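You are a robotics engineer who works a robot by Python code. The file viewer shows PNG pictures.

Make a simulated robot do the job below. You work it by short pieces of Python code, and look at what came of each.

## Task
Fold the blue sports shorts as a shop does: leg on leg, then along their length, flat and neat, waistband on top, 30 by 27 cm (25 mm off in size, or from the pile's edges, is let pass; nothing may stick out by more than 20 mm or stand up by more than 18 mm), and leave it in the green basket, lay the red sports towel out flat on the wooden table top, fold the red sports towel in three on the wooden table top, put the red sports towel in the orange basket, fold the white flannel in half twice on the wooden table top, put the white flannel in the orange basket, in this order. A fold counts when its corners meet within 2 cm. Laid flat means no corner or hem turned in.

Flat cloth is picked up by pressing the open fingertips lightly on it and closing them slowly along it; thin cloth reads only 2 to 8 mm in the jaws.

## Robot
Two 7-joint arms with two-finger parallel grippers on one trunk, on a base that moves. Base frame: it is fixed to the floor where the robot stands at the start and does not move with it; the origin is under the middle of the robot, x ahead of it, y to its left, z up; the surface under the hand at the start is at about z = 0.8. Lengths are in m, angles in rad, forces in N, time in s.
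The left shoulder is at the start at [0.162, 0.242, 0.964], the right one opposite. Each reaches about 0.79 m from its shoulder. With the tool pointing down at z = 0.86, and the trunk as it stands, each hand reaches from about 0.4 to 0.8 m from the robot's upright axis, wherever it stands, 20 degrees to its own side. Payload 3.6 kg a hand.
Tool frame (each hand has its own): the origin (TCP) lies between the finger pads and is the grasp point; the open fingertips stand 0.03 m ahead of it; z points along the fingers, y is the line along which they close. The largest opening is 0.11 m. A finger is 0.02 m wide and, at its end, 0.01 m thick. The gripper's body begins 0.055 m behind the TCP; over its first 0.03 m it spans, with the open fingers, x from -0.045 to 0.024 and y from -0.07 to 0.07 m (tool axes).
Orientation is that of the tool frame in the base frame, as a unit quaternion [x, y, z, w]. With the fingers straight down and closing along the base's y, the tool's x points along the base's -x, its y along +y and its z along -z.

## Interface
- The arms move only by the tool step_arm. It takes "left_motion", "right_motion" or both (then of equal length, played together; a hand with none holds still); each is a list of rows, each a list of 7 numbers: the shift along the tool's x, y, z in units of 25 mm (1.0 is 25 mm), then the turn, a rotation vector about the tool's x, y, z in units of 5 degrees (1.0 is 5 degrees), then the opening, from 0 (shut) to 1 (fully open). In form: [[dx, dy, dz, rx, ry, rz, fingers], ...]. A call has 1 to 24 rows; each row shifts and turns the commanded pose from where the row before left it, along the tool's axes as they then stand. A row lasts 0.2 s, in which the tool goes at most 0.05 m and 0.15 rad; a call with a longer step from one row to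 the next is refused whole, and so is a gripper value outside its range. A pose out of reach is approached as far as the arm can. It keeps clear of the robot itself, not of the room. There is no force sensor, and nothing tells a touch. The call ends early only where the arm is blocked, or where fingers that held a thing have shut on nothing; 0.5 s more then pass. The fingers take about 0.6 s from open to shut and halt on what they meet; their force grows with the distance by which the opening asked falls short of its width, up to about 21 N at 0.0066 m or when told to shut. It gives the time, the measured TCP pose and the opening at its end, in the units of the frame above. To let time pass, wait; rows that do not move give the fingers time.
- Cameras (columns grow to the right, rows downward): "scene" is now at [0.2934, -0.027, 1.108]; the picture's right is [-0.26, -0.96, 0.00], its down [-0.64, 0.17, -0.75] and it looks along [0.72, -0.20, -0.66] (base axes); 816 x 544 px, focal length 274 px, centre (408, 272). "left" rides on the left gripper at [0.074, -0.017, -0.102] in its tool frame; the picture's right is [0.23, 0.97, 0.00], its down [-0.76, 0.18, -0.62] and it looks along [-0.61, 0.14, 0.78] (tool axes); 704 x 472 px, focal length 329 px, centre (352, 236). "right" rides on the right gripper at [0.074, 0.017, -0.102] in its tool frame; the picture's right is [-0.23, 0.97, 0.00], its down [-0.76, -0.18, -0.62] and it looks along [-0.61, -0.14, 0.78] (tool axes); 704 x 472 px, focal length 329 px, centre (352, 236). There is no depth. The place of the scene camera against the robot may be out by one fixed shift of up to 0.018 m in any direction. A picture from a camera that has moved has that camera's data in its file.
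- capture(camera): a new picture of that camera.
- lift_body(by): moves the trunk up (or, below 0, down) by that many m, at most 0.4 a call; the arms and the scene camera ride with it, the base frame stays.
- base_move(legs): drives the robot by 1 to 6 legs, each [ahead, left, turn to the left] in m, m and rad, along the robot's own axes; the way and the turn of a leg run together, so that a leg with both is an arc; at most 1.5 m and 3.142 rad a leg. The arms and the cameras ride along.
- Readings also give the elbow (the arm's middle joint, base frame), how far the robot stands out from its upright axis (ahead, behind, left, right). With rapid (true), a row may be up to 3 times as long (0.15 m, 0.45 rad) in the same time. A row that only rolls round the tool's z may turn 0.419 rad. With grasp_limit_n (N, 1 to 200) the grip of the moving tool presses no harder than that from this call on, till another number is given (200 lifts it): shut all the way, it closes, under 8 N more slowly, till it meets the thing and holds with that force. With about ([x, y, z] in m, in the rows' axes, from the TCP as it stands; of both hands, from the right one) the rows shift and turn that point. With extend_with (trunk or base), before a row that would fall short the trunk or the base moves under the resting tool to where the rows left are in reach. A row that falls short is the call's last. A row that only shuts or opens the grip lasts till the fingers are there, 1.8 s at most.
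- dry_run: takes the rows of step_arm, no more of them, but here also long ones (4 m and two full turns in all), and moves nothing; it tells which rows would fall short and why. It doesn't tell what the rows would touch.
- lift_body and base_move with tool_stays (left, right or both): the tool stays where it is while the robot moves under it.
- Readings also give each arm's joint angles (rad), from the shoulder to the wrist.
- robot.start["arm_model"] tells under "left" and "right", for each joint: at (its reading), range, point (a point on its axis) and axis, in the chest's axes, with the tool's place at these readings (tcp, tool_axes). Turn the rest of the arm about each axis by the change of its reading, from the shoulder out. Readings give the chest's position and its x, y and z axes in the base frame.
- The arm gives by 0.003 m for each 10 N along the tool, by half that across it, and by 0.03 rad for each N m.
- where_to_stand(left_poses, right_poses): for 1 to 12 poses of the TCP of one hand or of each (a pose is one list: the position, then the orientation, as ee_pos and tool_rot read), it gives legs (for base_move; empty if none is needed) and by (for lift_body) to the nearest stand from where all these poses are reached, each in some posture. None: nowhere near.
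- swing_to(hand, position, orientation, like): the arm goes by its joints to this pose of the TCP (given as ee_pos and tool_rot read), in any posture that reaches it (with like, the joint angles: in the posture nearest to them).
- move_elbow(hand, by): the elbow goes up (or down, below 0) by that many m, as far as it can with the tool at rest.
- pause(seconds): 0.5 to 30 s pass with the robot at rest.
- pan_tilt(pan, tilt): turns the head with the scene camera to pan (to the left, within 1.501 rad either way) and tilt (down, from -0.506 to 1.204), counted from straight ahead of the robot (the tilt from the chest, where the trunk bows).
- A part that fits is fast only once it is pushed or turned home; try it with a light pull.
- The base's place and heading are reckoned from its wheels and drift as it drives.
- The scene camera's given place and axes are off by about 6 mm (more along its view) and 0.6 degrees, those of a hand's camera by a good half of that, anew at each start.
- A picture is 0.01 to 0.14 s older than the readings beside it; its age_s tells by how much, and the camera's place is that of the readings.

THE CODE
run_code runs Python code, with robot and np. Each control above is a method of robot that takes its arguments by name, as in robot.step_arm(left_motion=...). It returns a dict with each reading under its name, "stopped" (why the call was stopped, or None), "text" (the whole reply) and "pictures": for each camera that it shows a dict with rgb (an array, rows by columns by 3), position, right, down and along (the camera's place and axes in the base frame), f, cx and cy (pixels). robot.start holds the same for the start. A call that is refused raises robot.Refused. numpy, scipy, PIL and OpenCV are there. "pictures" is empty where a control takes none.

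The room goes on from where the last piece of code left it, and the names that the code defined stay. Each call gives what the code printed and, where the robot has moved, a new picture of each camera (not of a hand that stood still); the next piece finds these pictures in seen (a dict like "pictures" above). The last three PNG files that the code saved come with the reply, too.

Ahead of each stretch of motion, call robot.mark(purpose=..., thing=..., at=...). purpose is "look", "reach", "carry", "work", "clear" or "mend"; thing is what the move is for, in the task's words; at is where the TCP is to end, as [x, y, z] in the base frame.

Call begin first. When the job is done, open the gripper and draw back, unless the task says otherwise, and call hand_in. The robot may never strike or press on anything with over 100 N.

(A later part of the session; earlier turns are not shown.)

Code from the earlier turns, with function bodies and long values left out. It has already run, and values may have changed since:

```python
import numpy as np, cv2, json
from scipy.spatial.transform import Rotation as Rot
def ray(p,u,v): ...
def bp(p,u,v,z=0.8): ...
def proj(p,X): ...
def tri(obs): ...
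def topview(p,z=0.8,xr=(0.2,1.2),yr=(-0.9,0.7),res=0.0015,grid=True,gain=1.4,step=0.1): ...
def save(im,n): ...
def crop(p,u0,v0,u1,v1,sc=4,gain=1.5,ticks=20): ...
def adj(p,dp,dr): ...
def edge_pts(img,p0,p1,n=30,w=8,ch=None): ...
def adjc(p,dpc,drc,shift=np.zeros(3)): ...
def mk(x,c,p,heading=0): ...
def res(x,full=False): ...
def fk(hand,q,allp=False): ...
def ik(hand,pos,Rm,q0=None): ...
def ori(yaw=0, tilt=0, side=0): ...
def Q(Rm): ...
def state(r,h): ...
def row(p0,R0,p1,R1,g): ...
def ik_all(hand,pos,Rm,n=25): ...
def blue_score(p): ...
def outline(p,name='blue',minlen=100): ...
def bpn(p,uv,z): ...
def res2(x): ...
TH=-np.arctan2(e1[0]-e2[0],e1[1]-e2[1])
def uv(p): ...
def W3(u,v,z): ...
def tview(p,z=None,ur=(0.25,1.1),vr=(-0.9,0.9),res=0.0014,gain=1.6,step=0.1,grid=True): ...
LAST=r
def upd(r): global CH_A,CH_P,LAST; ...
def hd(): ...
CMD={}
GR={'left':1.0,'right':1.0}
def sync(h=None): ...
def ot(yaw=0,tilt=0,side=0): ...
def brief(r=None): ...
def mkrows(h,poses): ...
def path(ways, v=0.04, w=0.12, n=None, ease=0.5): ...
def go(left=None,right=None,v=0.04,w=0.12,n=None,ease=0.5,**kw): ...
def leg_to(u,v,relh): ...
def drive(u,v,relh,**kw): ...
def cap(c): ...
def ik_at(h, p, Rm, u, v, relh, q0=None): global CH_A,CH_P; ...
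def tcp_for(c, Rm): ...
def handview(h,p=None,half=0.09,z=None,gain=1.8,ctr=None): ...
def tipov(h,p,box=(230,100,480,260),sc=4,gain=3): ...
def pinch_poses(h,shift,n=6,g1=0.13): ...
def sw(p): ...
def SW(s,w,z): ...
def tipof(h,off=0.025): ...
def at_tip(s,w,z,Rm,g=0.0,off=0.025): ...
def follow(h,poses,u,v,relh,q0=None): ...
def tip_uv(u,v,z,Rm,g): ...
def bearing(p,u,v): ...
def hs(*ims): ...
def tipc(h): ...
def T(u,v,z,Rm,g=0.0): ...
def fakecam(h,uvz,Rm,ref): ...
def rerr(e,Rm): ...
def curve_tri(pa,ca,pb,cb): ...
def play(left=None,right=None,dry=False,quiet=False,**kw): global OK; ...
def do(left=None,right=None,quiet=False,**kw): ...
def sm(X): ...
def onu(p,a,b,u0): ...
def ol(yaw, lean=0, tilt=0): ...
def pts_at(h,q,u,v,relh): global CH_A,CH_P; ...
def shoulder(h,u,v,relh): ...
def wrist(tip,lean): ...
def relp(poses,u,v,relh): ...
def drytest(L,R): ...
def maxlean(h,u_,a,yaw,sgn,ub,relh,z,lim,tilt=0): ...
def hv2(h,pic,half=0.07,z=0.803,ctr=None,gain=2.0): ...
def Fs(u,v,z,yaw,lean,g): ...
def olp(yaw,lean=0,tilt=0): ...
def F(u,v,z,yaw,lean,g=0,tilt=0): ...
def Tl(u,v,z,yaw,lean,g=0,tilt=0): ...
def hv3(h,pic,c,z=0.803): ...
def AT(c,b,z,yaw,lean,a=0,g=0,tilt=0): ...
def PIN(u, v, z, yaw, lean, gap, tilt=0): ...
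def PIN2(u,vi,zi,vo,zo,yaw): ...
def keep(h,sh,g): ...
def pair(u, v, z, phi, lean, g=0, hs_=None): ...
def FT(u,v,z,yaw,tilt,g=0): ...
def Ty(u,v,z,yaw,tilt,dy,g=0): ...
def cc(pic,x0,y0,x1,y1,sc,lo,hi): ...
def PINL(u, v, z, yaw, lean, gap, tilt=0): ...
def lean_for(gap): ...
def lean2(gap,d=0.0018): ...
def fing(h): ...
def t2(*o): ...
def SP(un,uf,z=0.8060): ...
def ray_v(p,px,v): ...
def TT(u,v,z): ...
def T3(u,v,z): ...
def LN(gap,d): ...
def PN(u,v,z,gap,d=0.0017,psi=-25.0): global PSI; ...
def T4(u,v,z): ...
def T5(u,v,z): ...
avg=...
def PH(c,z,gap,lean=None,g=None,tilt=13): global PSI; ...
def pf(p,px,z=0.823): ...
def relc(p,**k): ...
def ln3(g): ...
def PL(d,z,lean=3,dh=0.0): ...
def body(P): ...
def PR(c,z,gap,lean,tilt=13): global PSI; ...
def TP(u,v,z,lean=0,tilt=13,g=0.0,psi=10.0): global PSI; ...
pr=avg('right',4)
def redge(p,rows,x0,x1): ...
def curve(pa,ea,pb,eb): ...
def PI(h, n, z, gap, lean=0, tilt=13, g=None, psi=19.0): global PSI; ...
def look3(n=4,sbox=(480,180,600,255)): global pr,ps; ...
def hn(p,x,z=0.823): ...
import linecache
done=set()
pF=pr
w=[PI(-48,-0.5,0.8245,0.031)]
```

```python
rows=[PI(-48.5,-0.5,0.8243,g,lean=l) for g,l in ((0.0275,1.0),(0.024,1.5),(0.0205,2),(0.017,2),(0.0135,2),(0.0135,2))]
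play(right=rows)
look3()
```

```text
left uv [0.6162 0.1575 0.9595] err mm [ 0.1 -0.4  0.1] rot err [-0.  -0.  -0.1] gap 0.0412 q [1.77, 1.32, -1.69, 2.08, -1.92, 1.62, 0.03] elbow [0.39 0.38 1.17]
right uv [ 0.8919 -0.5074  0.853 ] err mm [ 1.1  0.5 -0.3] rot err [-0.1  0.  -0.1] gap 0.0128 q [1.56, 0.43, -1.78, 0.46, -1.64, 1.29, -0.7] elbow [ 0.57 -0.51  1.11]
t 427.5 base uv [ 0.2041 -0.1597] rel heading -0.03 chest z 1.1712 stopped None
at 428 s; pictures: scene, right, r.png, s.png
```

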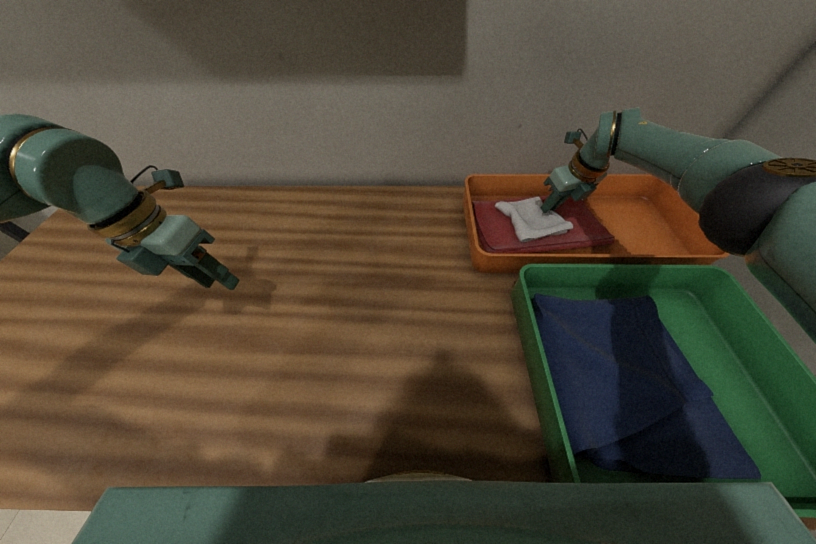

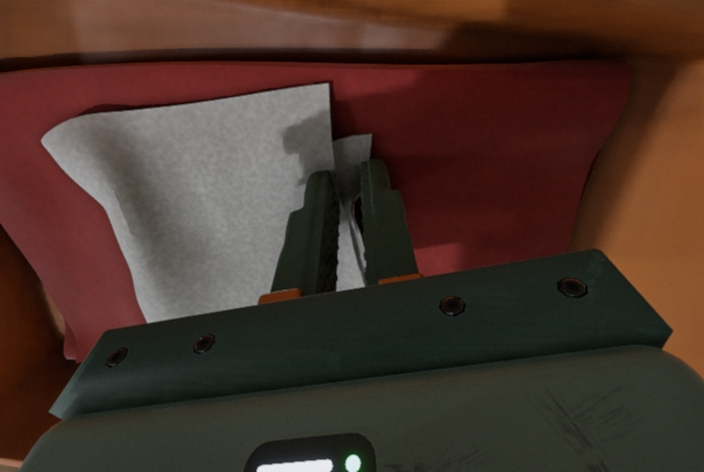

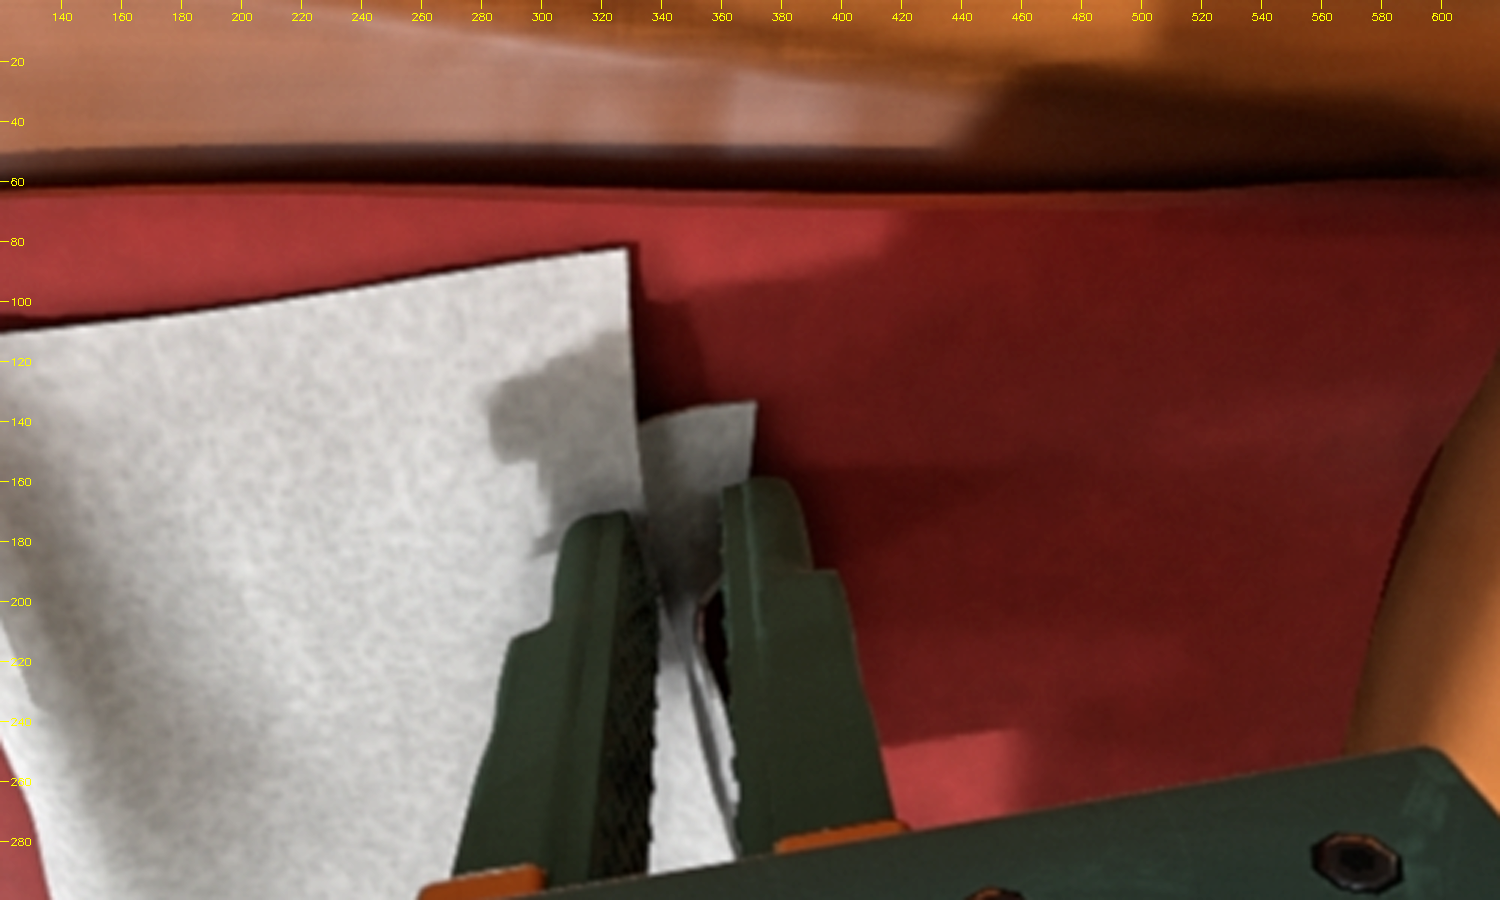

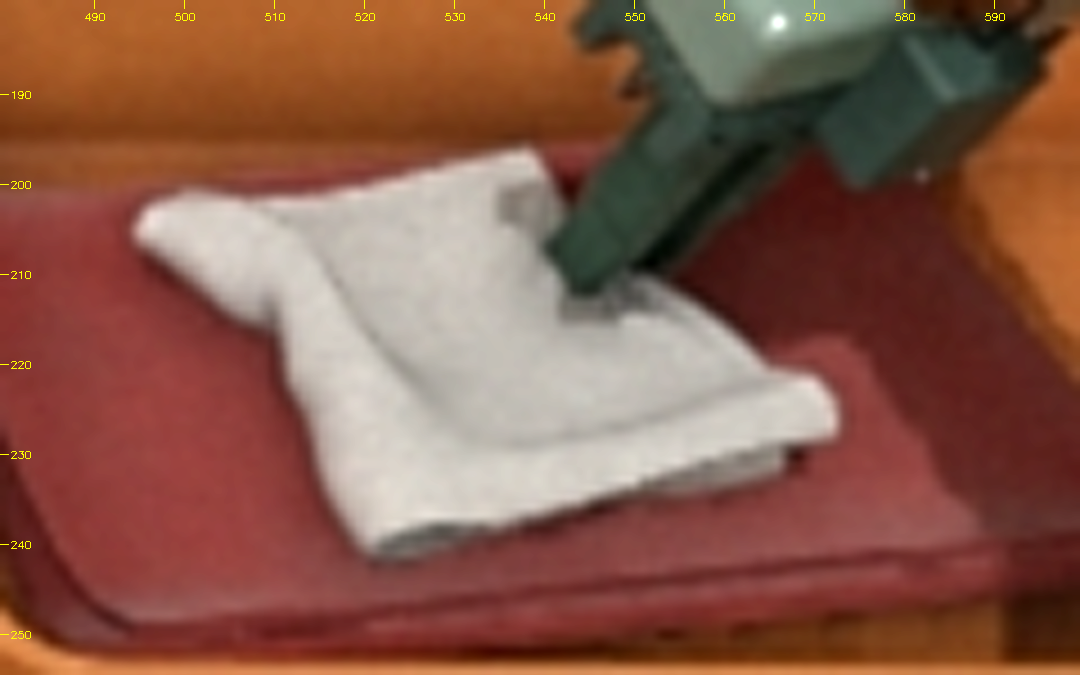

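```python
rows=[PI(-49,-0.5,0.8243,0.009,lean=2,g=0.0),PI(-49,-0.5,0.8243,0.004,lean=2,g=0.0),PI(-49,-0.5,0.8245,0.003,lean=2,g=0.0),PI(-49,-0.5,0.8245,0.003,lean=2,g=0.0)]
play(right=rows)
pq=avg('right',3); save(crop(pq,240,80,460,290,sc=4,gain=1.8),'q.png')
do(right=[PI(-48,4,0.841,0.003,lean=0,g=0.0)],v=0.008)
look3()
```

```text
left uv [0.6161 0.1577 0.9595] err mm [-0.  -0.2  0.1] rot err [-0.  -0.  -0.1] gap 0.0412 q [1.77, 1.32, -1.69, 2.08, -1.92, 1.62, 0.03] elbow [0.39 0.38 1.17]
right uv [ 0.8895 -0.5027  0.854 ] err mm [0.9 0.4 0.3] rot err [-0.1  0.  -0.1] gap 0.0012 q [1.56, 0.45, -1.78, 0.53, -1.66, 1.28, -0.65] elbow [ 0.57 -0.51  1.11]
t 428.4 base uv [ 0.2041 -0.1597] rel heading -0.03 chest z 1.1712 stopped None
left uv [0.6162 0.1576 0.9596] err mm [ 0.1 -0.3  0.2] rot err [-0.  -0.  -0.1] gap 0.0412 q [1.77, 1.32, -1.69, 2.08, -1.92, 1.62, 0.03] elbow [0.39 0.38 1.17]
right uv [ 0.8886 -0.4975  0.8701] err mm [ 0.8  0.1 -0.1] rot err [ 0.3  0.1 -0.1] gap 0.0012 q [1.61, 0.5, -1.81, 0.66, -1.7, 1.27, -0.55] elbow [ 0.57 -0.53  1.13]
t 429.4 base uv [ 0.2041 -0.1597] rel heading -0.03 chest z 1.1712 stopped None
at 429 s; pictures: scene, right, q.png, r.png, s.png
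```

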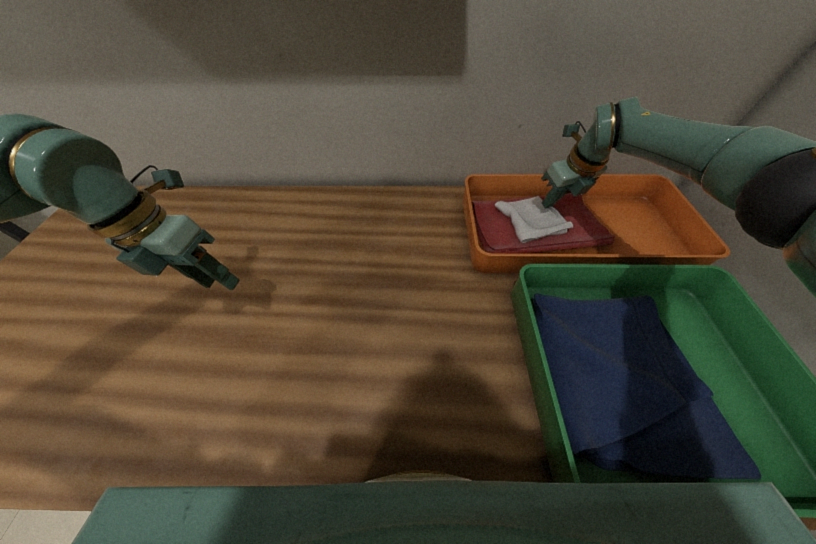

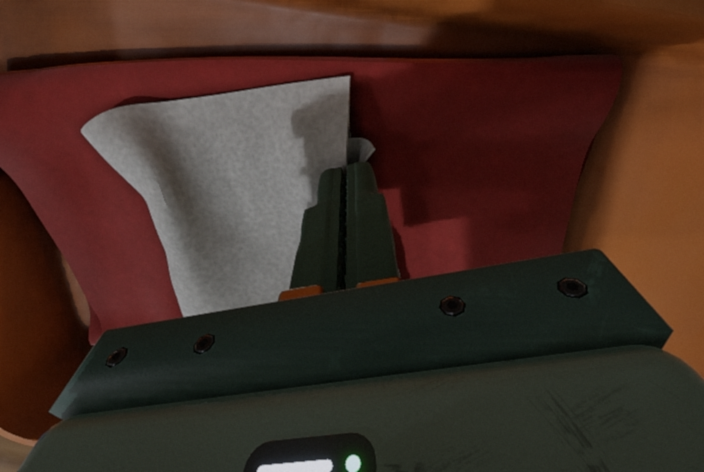

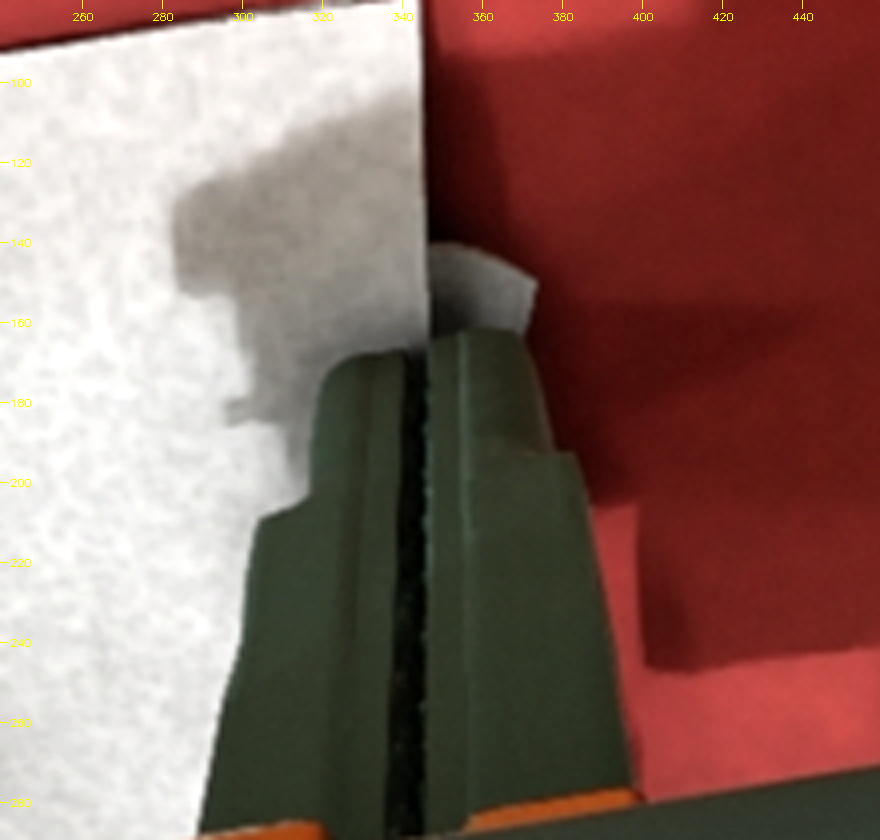

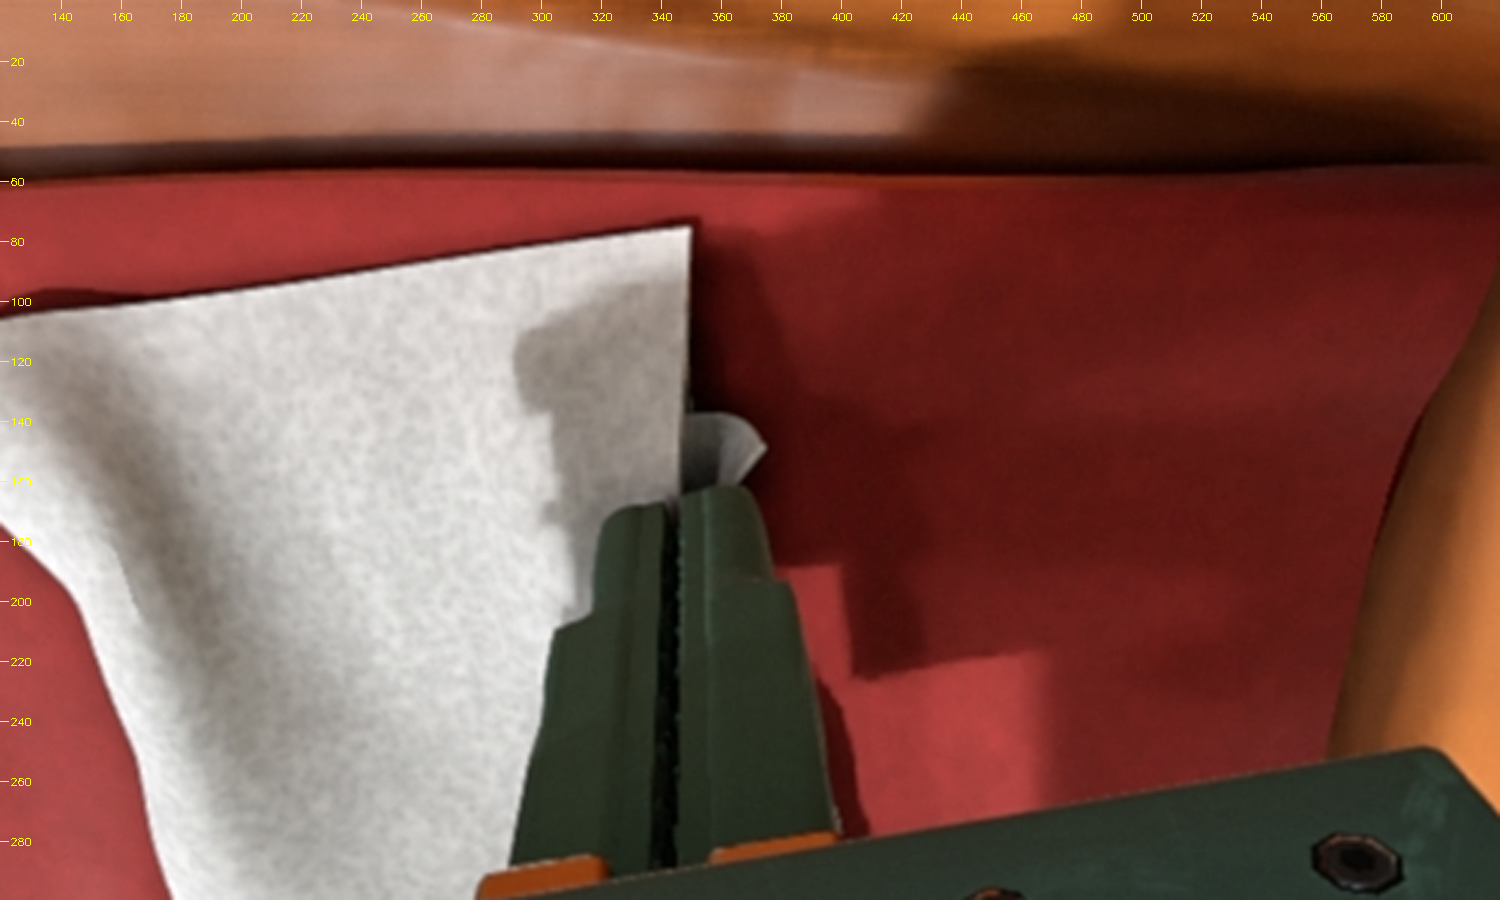

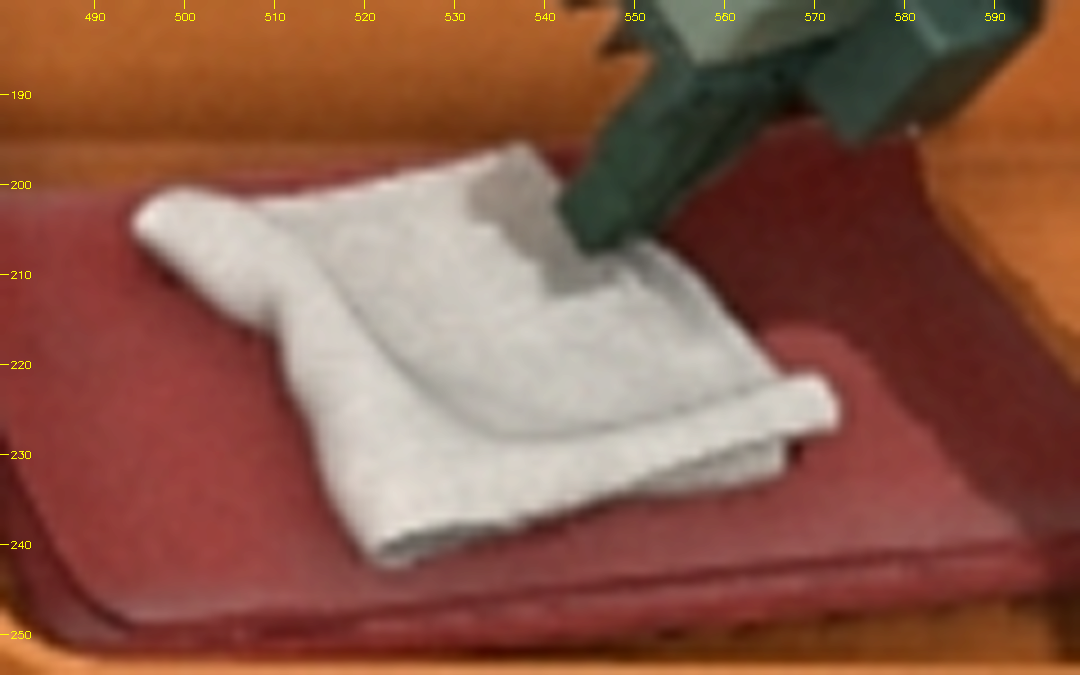

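```python
PSI=0.0
Rp=[Tl(0.878,-0.478,0.925,-172,4,0,17),Tl(0.835,-0.435,1.04,-198,16,0,24),Tl(0.775,-0.365,1.15,-232,33,0,22),Tl(0.715,-0.265,1.20,-258,47,0,15),Tl(0.68,-0.13,1.15,-270,45,0,5)]
p0,R0=CMD['left']; tl0=uv(p0+0.03*R0[:,2]); print(tl0)
Lp=[(p0,R0,GR['left']),Tl(0.63,0.14,0.935,155,-22,0.42),Tl(0.645,0.125,0.94,135,-36,0.48),Tl(0.665,0.10,0.945,112,-52,0.55),Tl(0.68,0.075,0.95,90,-65,0.6)]
go(left=Lp,right=Rp,dry=True,v=0.035,w=0.12); print(OK)
b=uv(LAST['robot x, y, heading'][:2]);rh=np.degrees(LAST['robot x, y, heading'][2]-TH)
for x in follow('right',Rp,b[0],b[1],rh): print(x)
for x in follow('left',Lp,b[0],b[1],rh): print(x)
print([j['range'] for j in robot.start['arm_model']['right']['joints']] if 'joints' in robot.start['arm_model']['right'] else robot.start['arm_model']['right'])
```

```text
[0.61573294 0.15160378 0.93007073]
True
([1.8, 0.69, -1.82, 1.12, -1.86, 1.31, -0.07], 0.0, 0.0, [0.54, -0.58, 1.18])
([1.93, 0.91, -1.66, 1.52, -1.86, 1.35, 0.6], 0.0, 0.0, [0.49, -0.63, 1.21])
([2.02, 0.97, -1.48, 1.68, -1.65, 1.43, 1.36], 0.0, 0.0, [0.47, -0.64, 1.23])
([2.01, 0.9, -1.35, 1.82, -1.46, 1.31, 2.09], 0.0, 0.0, [0.49, -0.63, 1.23])
([1.97, 0.57, -1.43, 1.8, -1.48, 1.18, 2.53], 0.0, 0.0, [0.55, -0.54, 1.24])
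([1.77, 1.31, -1.69, 2.08, -1.92, 1.62, 0.03], 0.0, 0.0, [0.39, 0.38, 1.17])
([1.72, 1.33, -1.66, 2.0, -1.73, 1.49, -0.26], 0.0, 0.0, [0.39, 0.38, 1.16])
([1.63, 1.33, -1.61, 1.87, -1.44, 1.36, -0.78], 0.0, 0.0, [0.39, 0.38, 1.16])
([1.47, 1.28, -1.52, 1.72, -1.12, 1.29, -1.41], 0.0, 0.0, [0.4, 0.37, 1.14])
([1.31, 1.2, -1.42, 1.61, -0.9, 1.29, -1.98], 0.0, 0.0, [0.41, 0.36, 1.11])
{'at': [2.88939, 0.74403, -1.41232, 1.86488, -1.74568, 2.68292, -2.85937], 'range': [[-1.15192, 2.96706], [-0.40143, 2.56563], [-2.56563, 2.56563], [0.03491, 2.51327], [-2.86234, 2.86234], [-2.86234, 2.86234], [-3.00197, 3.00197]], 'point': [[0.0192, -0.1737, 0.0001], [0.0192, -0.2417, 0.0001], [0.0364, -0.3051, 0.0668], [0.0768, -0.4318, 0.2424], [0.0783, -0.3624, 0.3097], [0.0705, -0.1877, 0.398], [0.0922, -0.1873, 0.3475]], 'axis': [[0.0, -1.0, 0.0], [0.9685, 0.0, -0.2489], [0.1831, -0.6772, 0.7126], [-0.983, -0.1161, 0.1423], [-0.04, 0.8917, 0.4508], [-0.0247, 0.8365, -0.5473], [0.3955, 0.0087, -0.9184]], 'slides': [False, False, False, False, False, False, False], 'tcp': [0.1456, -0.1861, 0.2235], 'tool_axes': [[-0.9185, 0.0023, -0.3955], [-0.0013, 1.0, 0.0089], [0.3955, 0.0087, -0.9184]]}
at 429 s; pictures: scene
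```

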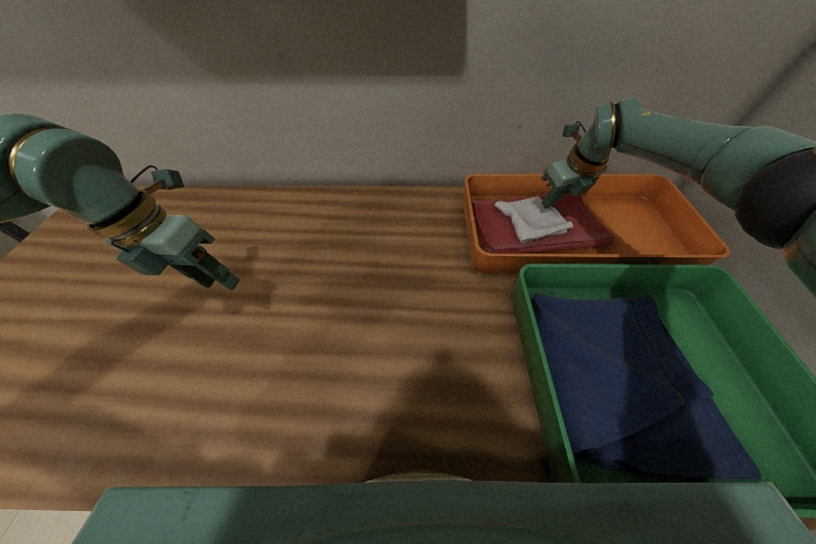

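```python
robot.mark(purpose='mend',thing='white flannel',at=[float(x) for x in Rp[-1][0]])
do(left=Lp,right=Rp,v=0.03,w=0.11)
import time; time.sleep(1.5)
ps=avg('scene',4); pl=avg('left',3); pr=avg('right',3)
save(crop(ps,280,40,620,330,sc=4,gain=1.4),'s.png')
```

```text
left uv [0.6805 0.1015 0.9631] err mm [ 0.5 -0.7  0.4] rot err [ 0.   0.2 -0. ] gap 0.0652 q [1.34, 1.2, -1.45, 1.62, -0.88, 1.28, -1.98] elbow [0.41 0.36 1.12]
right uv [ 0.6779 -0.1505  1.1708] err mm [ 0.5  0.6 -0.3] rot err [-0.1 -0.3 -0. ] gap 0.0012 q [1.98, 0.57, -1.44, 1.81, -1.49, 1.17, 2.54] elbow [ 0.55 -0.55  1.24]
t 436.3 base uv [ 0.2041 -0.1597] rel heading -0.03 chest z 1.1706 stopped None
at 439 s; pictures: scene, right, left, s.png
```

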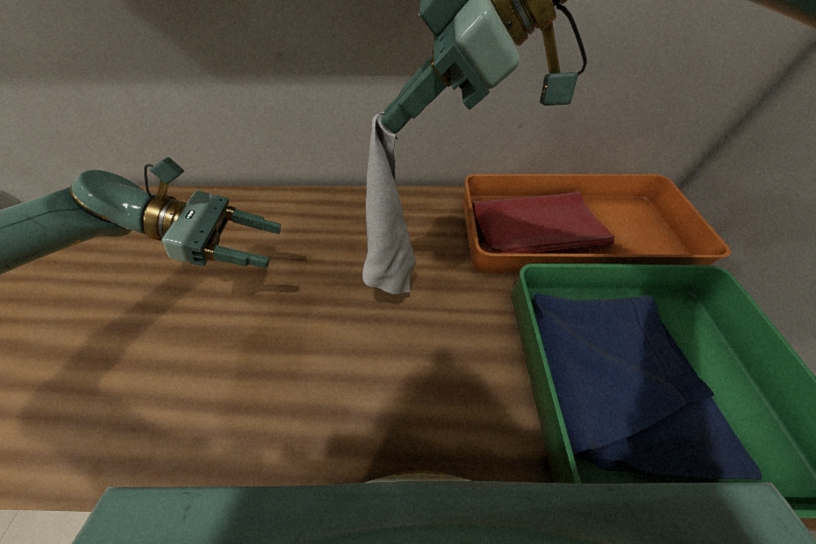

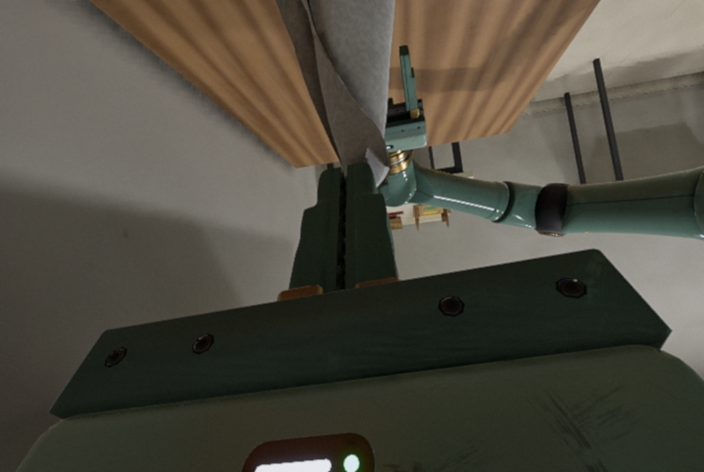

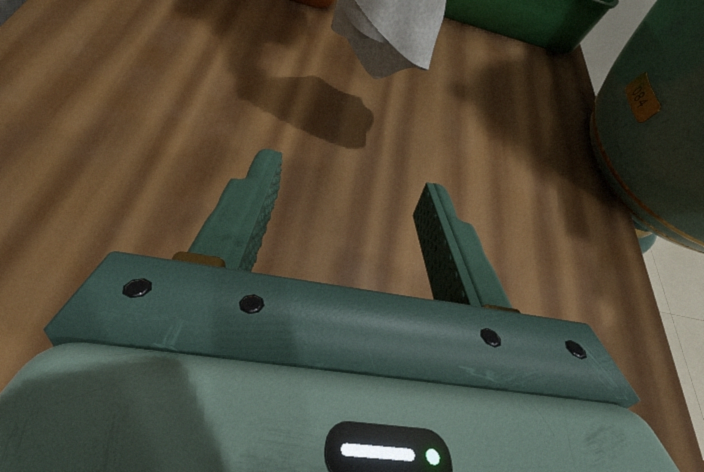

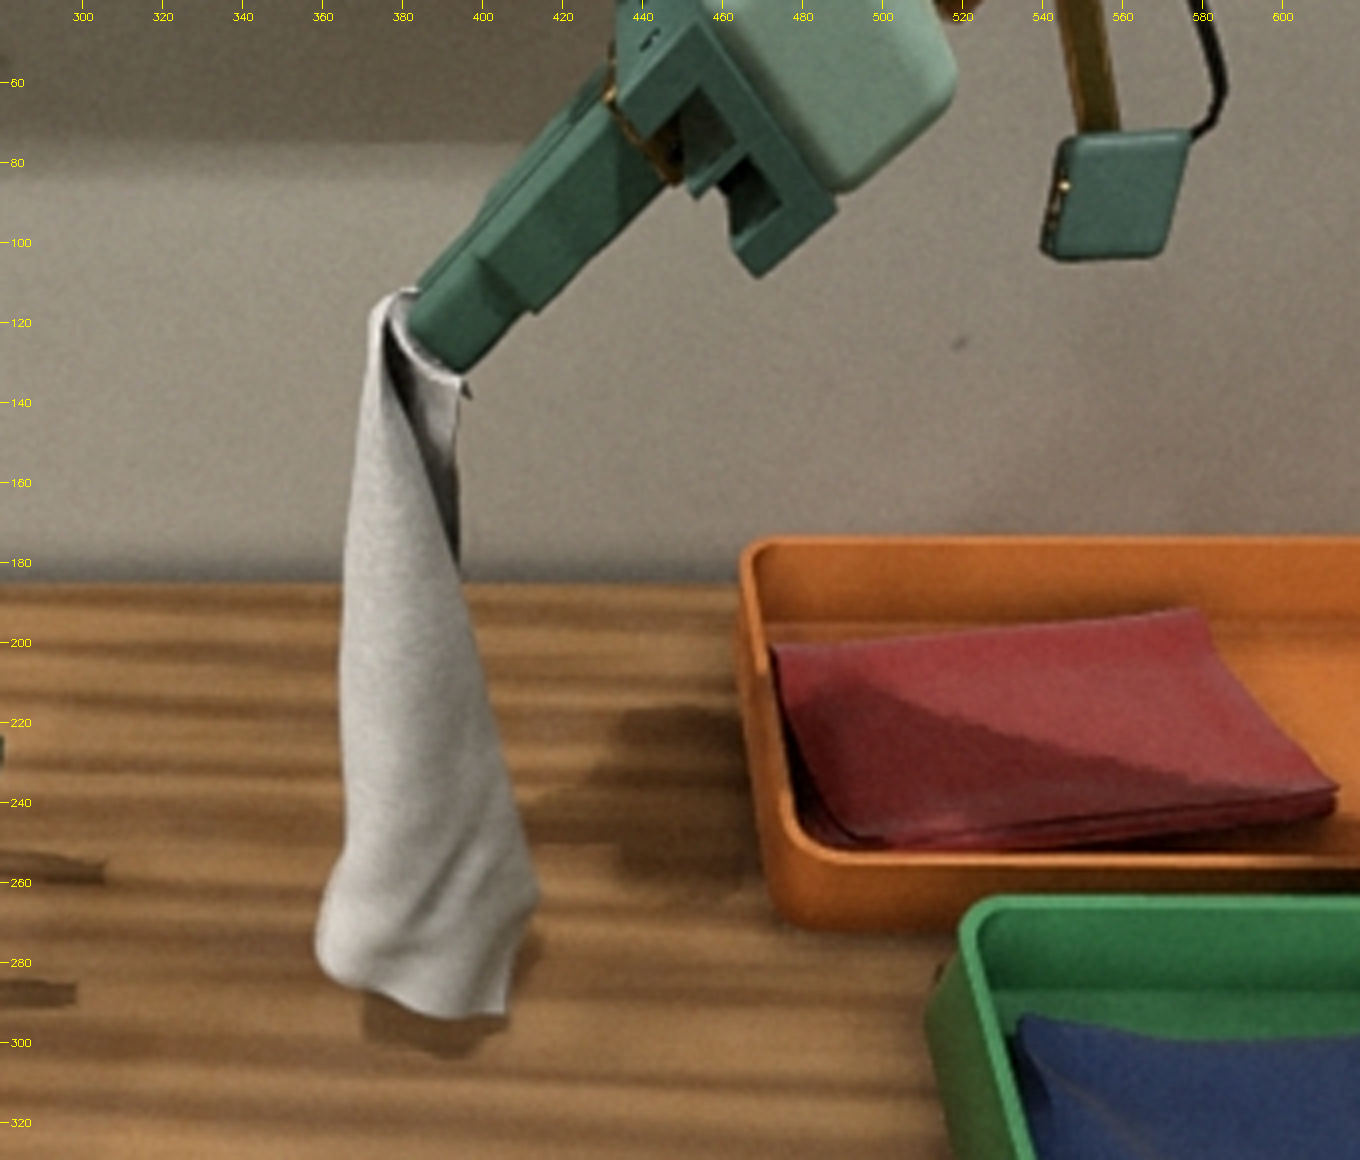

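```python
ps=avg('scene',10); pl=avg('left',8); pr=avg('right',8)
save(crop(pl,310,0,470,100,sc=8,gain=1.7,ticks=10),'l.png')
save(crop(pr,250,0,430,200,sc=5,gain=1.7,ticks=10),'r.png')
save(cc(ps,345,200,430,310,9,60,210),'s.png')
print(uv(pl['position']),uv(pr['position']),uv(ps['position']))
print(t2((ps,405.5,292.5),(pl,428.5,69)))
print(t2((ps,405.5,292.5),(pl,375,77)))
```

```text
[0.69807599 0.16115687 1.07247026] [ 0.65251968 -0.2692758   1.18723329] [ 0.37054058 -0.1511853   1.29982361]
(array([ 0.6145, -0.1388,  0.8806]), [array([-2.2,  3.8]), array([-4.1, -7.2])])
(array([ 0.6503, -0.1442,  0.8429]), [array([ 1.2, -2.4]), array([3. , 4.4])])
at 441 s; pictures: l.png, r.png, s.png
```

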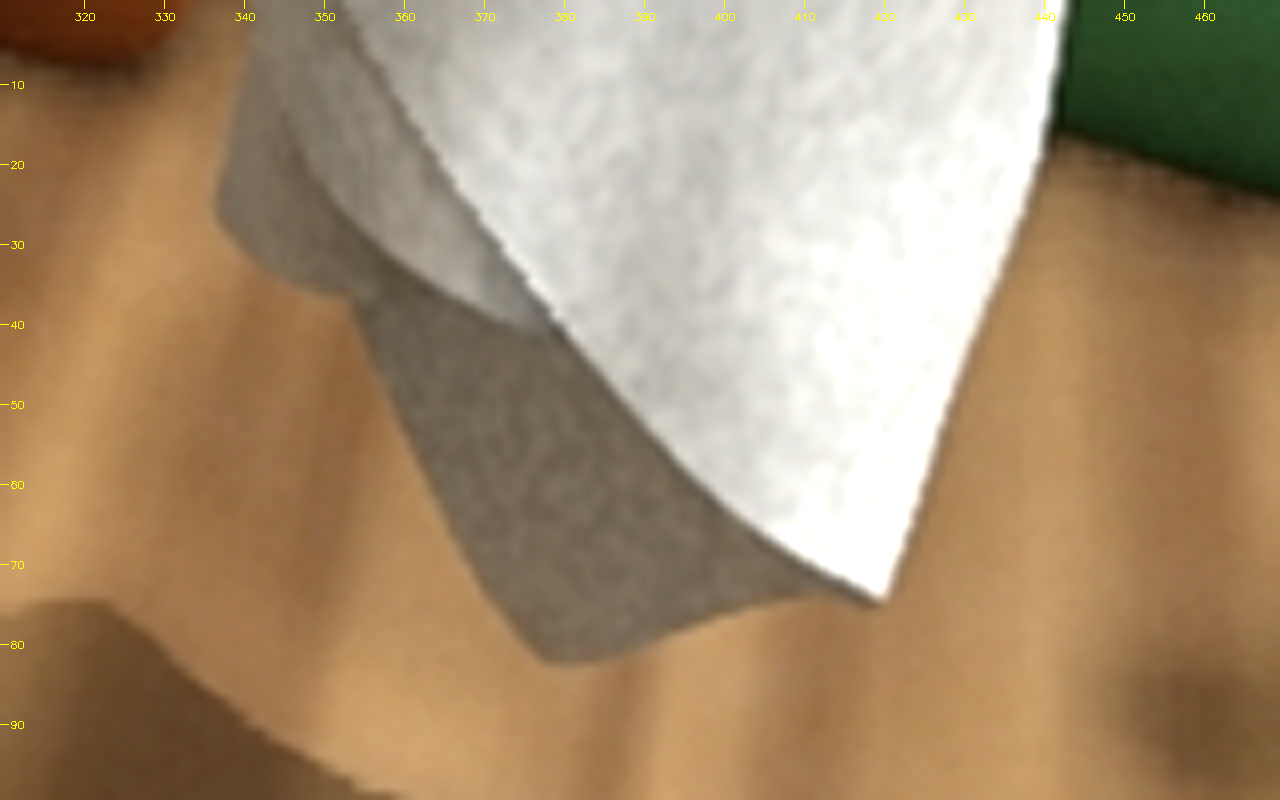

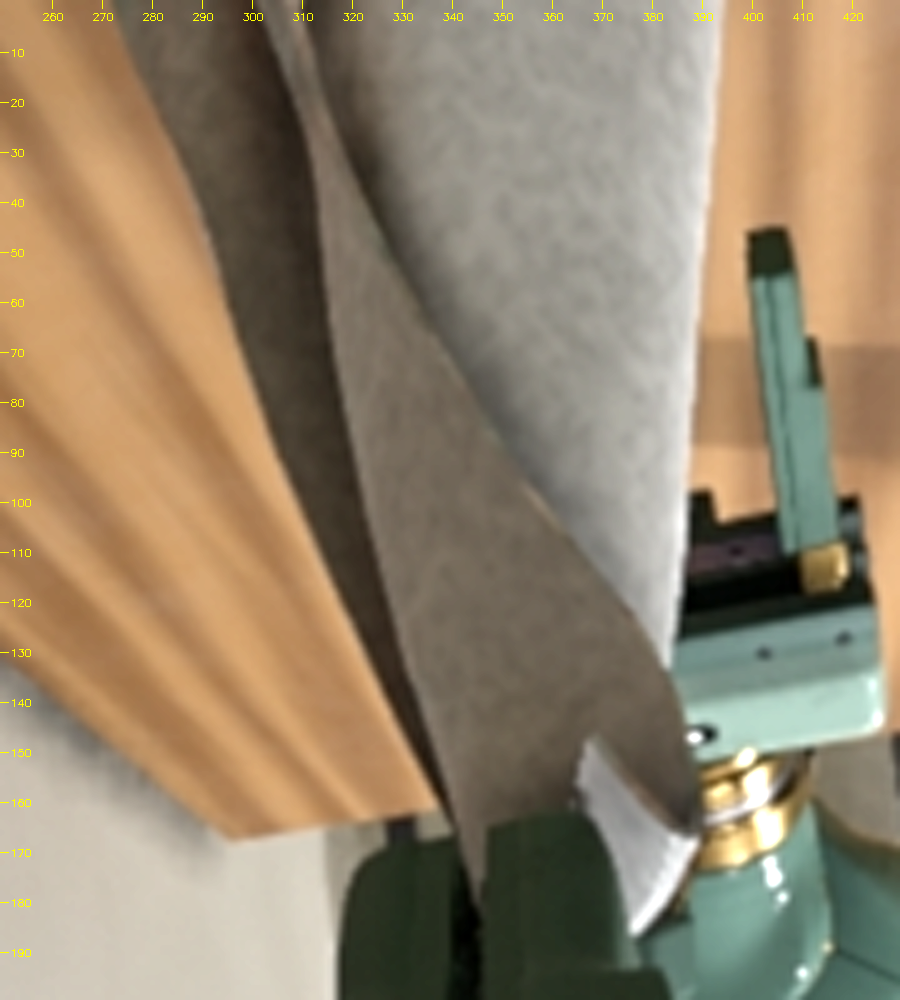

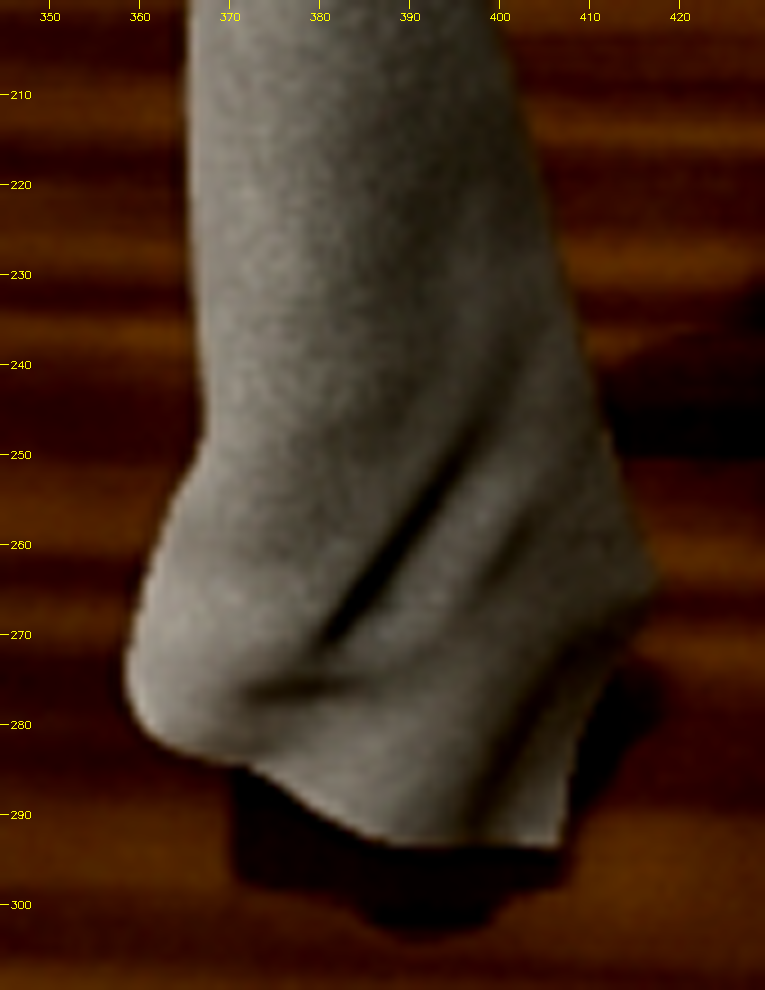

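```python
Lq=Tl(0.705,0.025,0.965,90,-88,0.6)
robot.mark(purpose='reach',thing='white flannel',at=[float(x) for x in Lq[0]])
do(left=[Lq],v=0.03,w=0.12)
time.sleep(2.5)
ps=avg('scene',3); pl=avg('left',3); pr=avg('right',2)
save(crop(pl,200,0,520,260,sc=4,gain=1.5,ticks=20),'l.png')
save(crop(ps,260,90,460,320,sc=4,gain=1.4),'s.png')
```

```text
left uv [0.7053 0.0545 0.966 ] err mm [ 0.3 -0.5 -0. ] rot err [-0.1 -0.  -0.1] gap 0.0652 q [1.16, 1.01, -1.36, 1.43, -0.54, 1.37, -2.3] elbow [0.45 0.33 1.07]
right uv [ 0.6778 -0.1512  1.1711] err mm [ 0.5 -0.  -0. ] rot err [-0.1 -0.3 -0. ] gap 0.0012 q [1.97, 0.57, -1.44, 1.81, -1.49, 1.17, 2.54] elbow [ 0.55 -0.55  1.24]
t 442.4 base uv [ 0.2041 -0.1597] rel heading -0.03 chest z 1.1722 stopped None
at 442 s; pictures: scene, left, l.png, s.png
```

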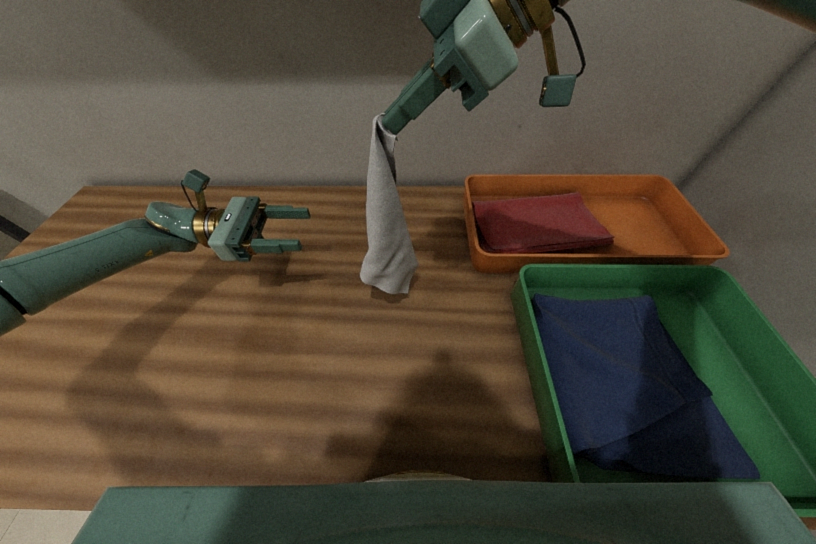

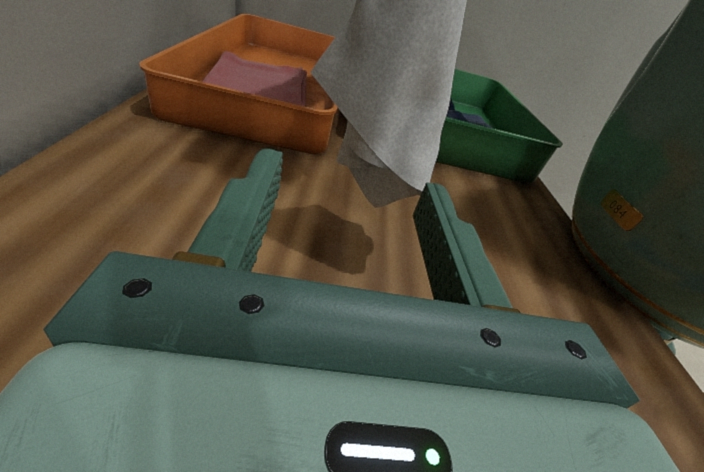

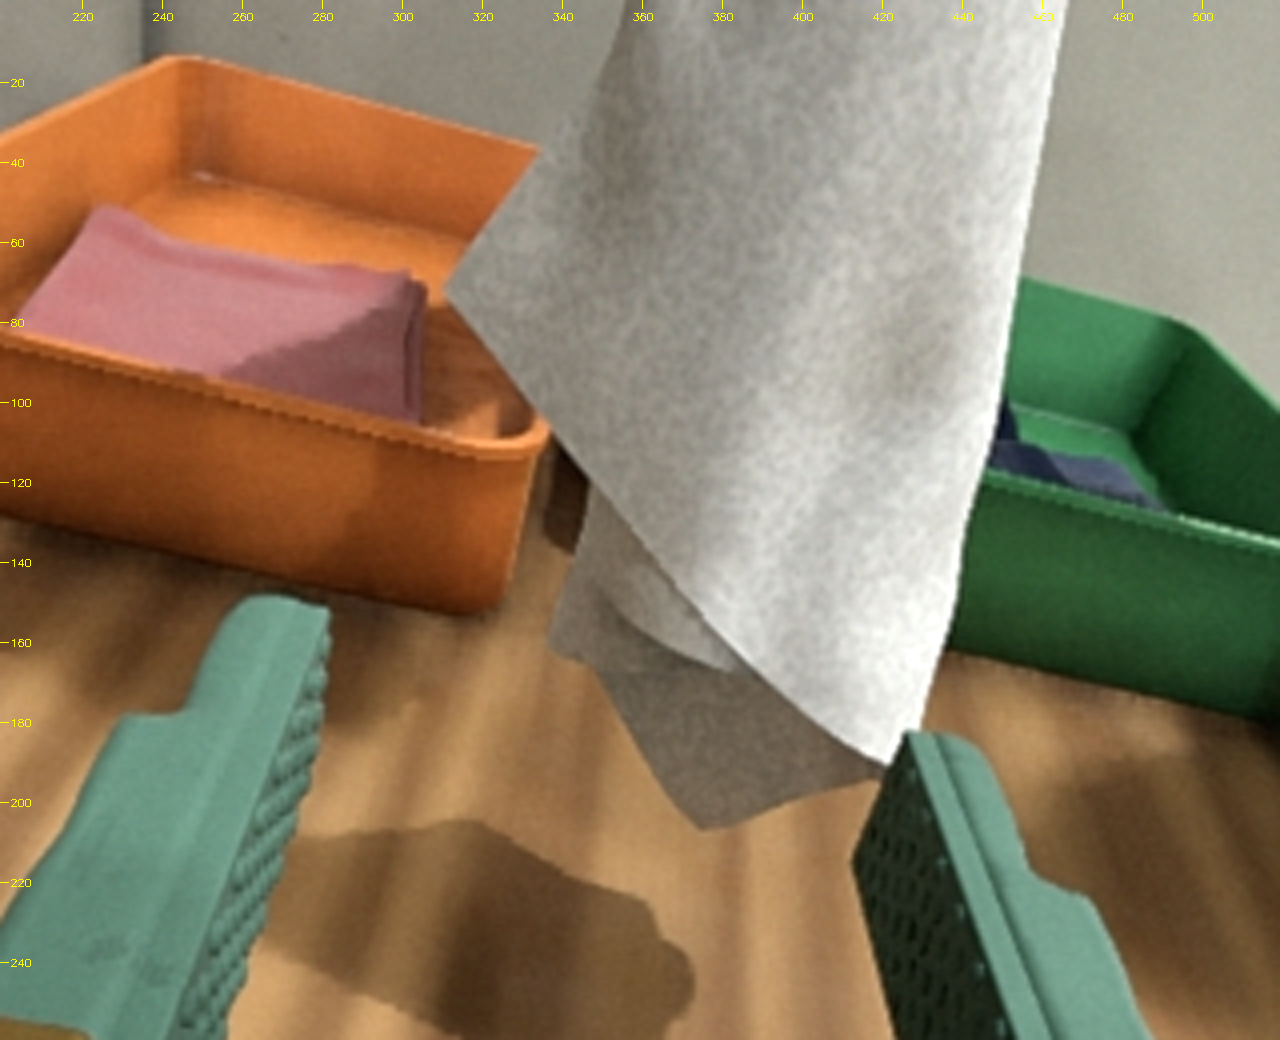

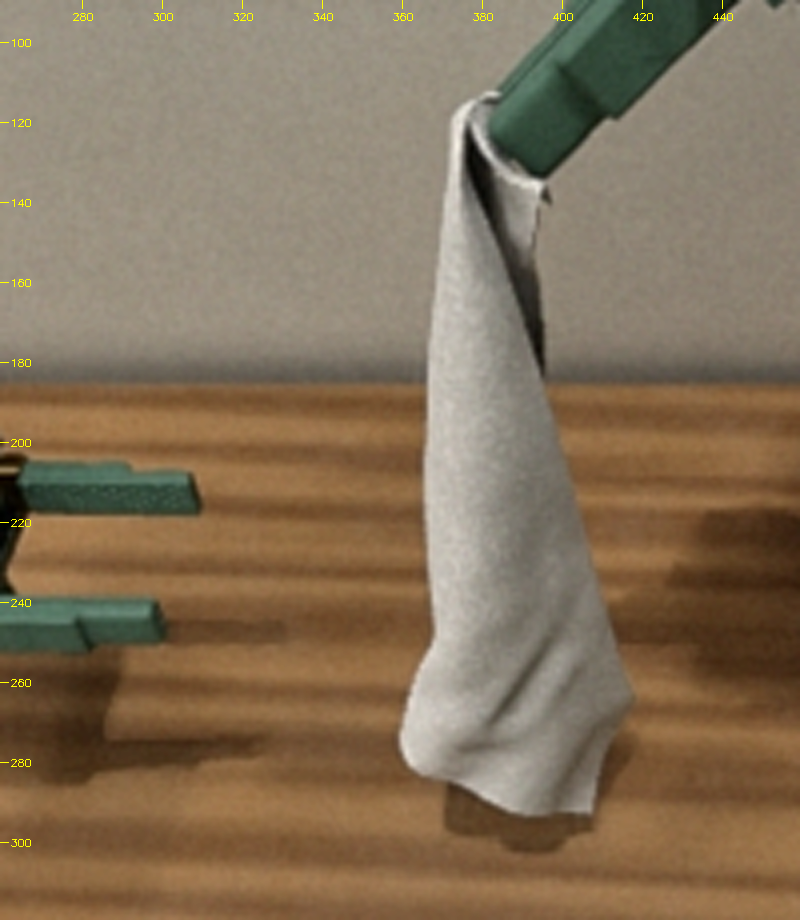

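```python
print('P1',t2((ps,361,280),(pl,422,191)),'low',t2((ps,407.5,292.5),(pl,375,206.5)),t2((ps,390,293),(pl,375,206.5)))
for vv in (-0.09,-0.11,-0.13,-0.15):
    X=ray_v(pl,(310.5,71.5),vv); print(X,round(np.linalg.norm(X-np.array([0.68,-0.123,1.157])),3))
def RZ(a): return Rot.from_euler('z',a,degrees=True).as_matrix()
Rq=T(0.645,-0.125,1.15,RZ(70)@ol(-270,40,5),0)
Lq=T(0.695,0.015,0.975,RZ(-22)@ol(90,-72,0),0.55)
go(left=[Lq],right=[Rq],dry=True,v=0.03,w=0.09); print(OK)
print(follow('right',[Rq],b[0],b[1],rh),follow('left',[Lq],b[0],b[1],rh), 'wrist',uv(Rq[0]-0.19*Rq[1][:,2]))
```

```text
P1 (array([ 0.6331, -0.0699,  0.9151]), [array([ 1.6, -2.7]), array([4.4, 5.1])]) low (array([ 0.6491, -0.1472,  0.8418]), [array([ 0.8, -1.5]), array([1.8, 2.3])]) (array([ 0.6487, -0.1176,  0.8555]), [array([ 2.8, -5.3]), array([7.4, 8.6])])
[ 0.739 -0.09   0.979] 0.19
[ 0.74  -0.11   0.974] 0.193
[ 0.741 -0.13   0.969] 0.198
[ 0.743 -0.15   0.963] 0.206
True
[([2.04, 0.1, -1.59, 1.02, -1.4, 2.24, 0.66], 0.0, 0.0, [0.58, -0.4, 1.26])] [([1.47, 0.84, -1.55, 1.25, -0.96, 1.77, -2.33], 0.0, 0.0, [0.51, 0.3, 1.11])] wrist [ 0.77082136 -0.19120005  1.31788847]
at 442 s; pictures: scene
```

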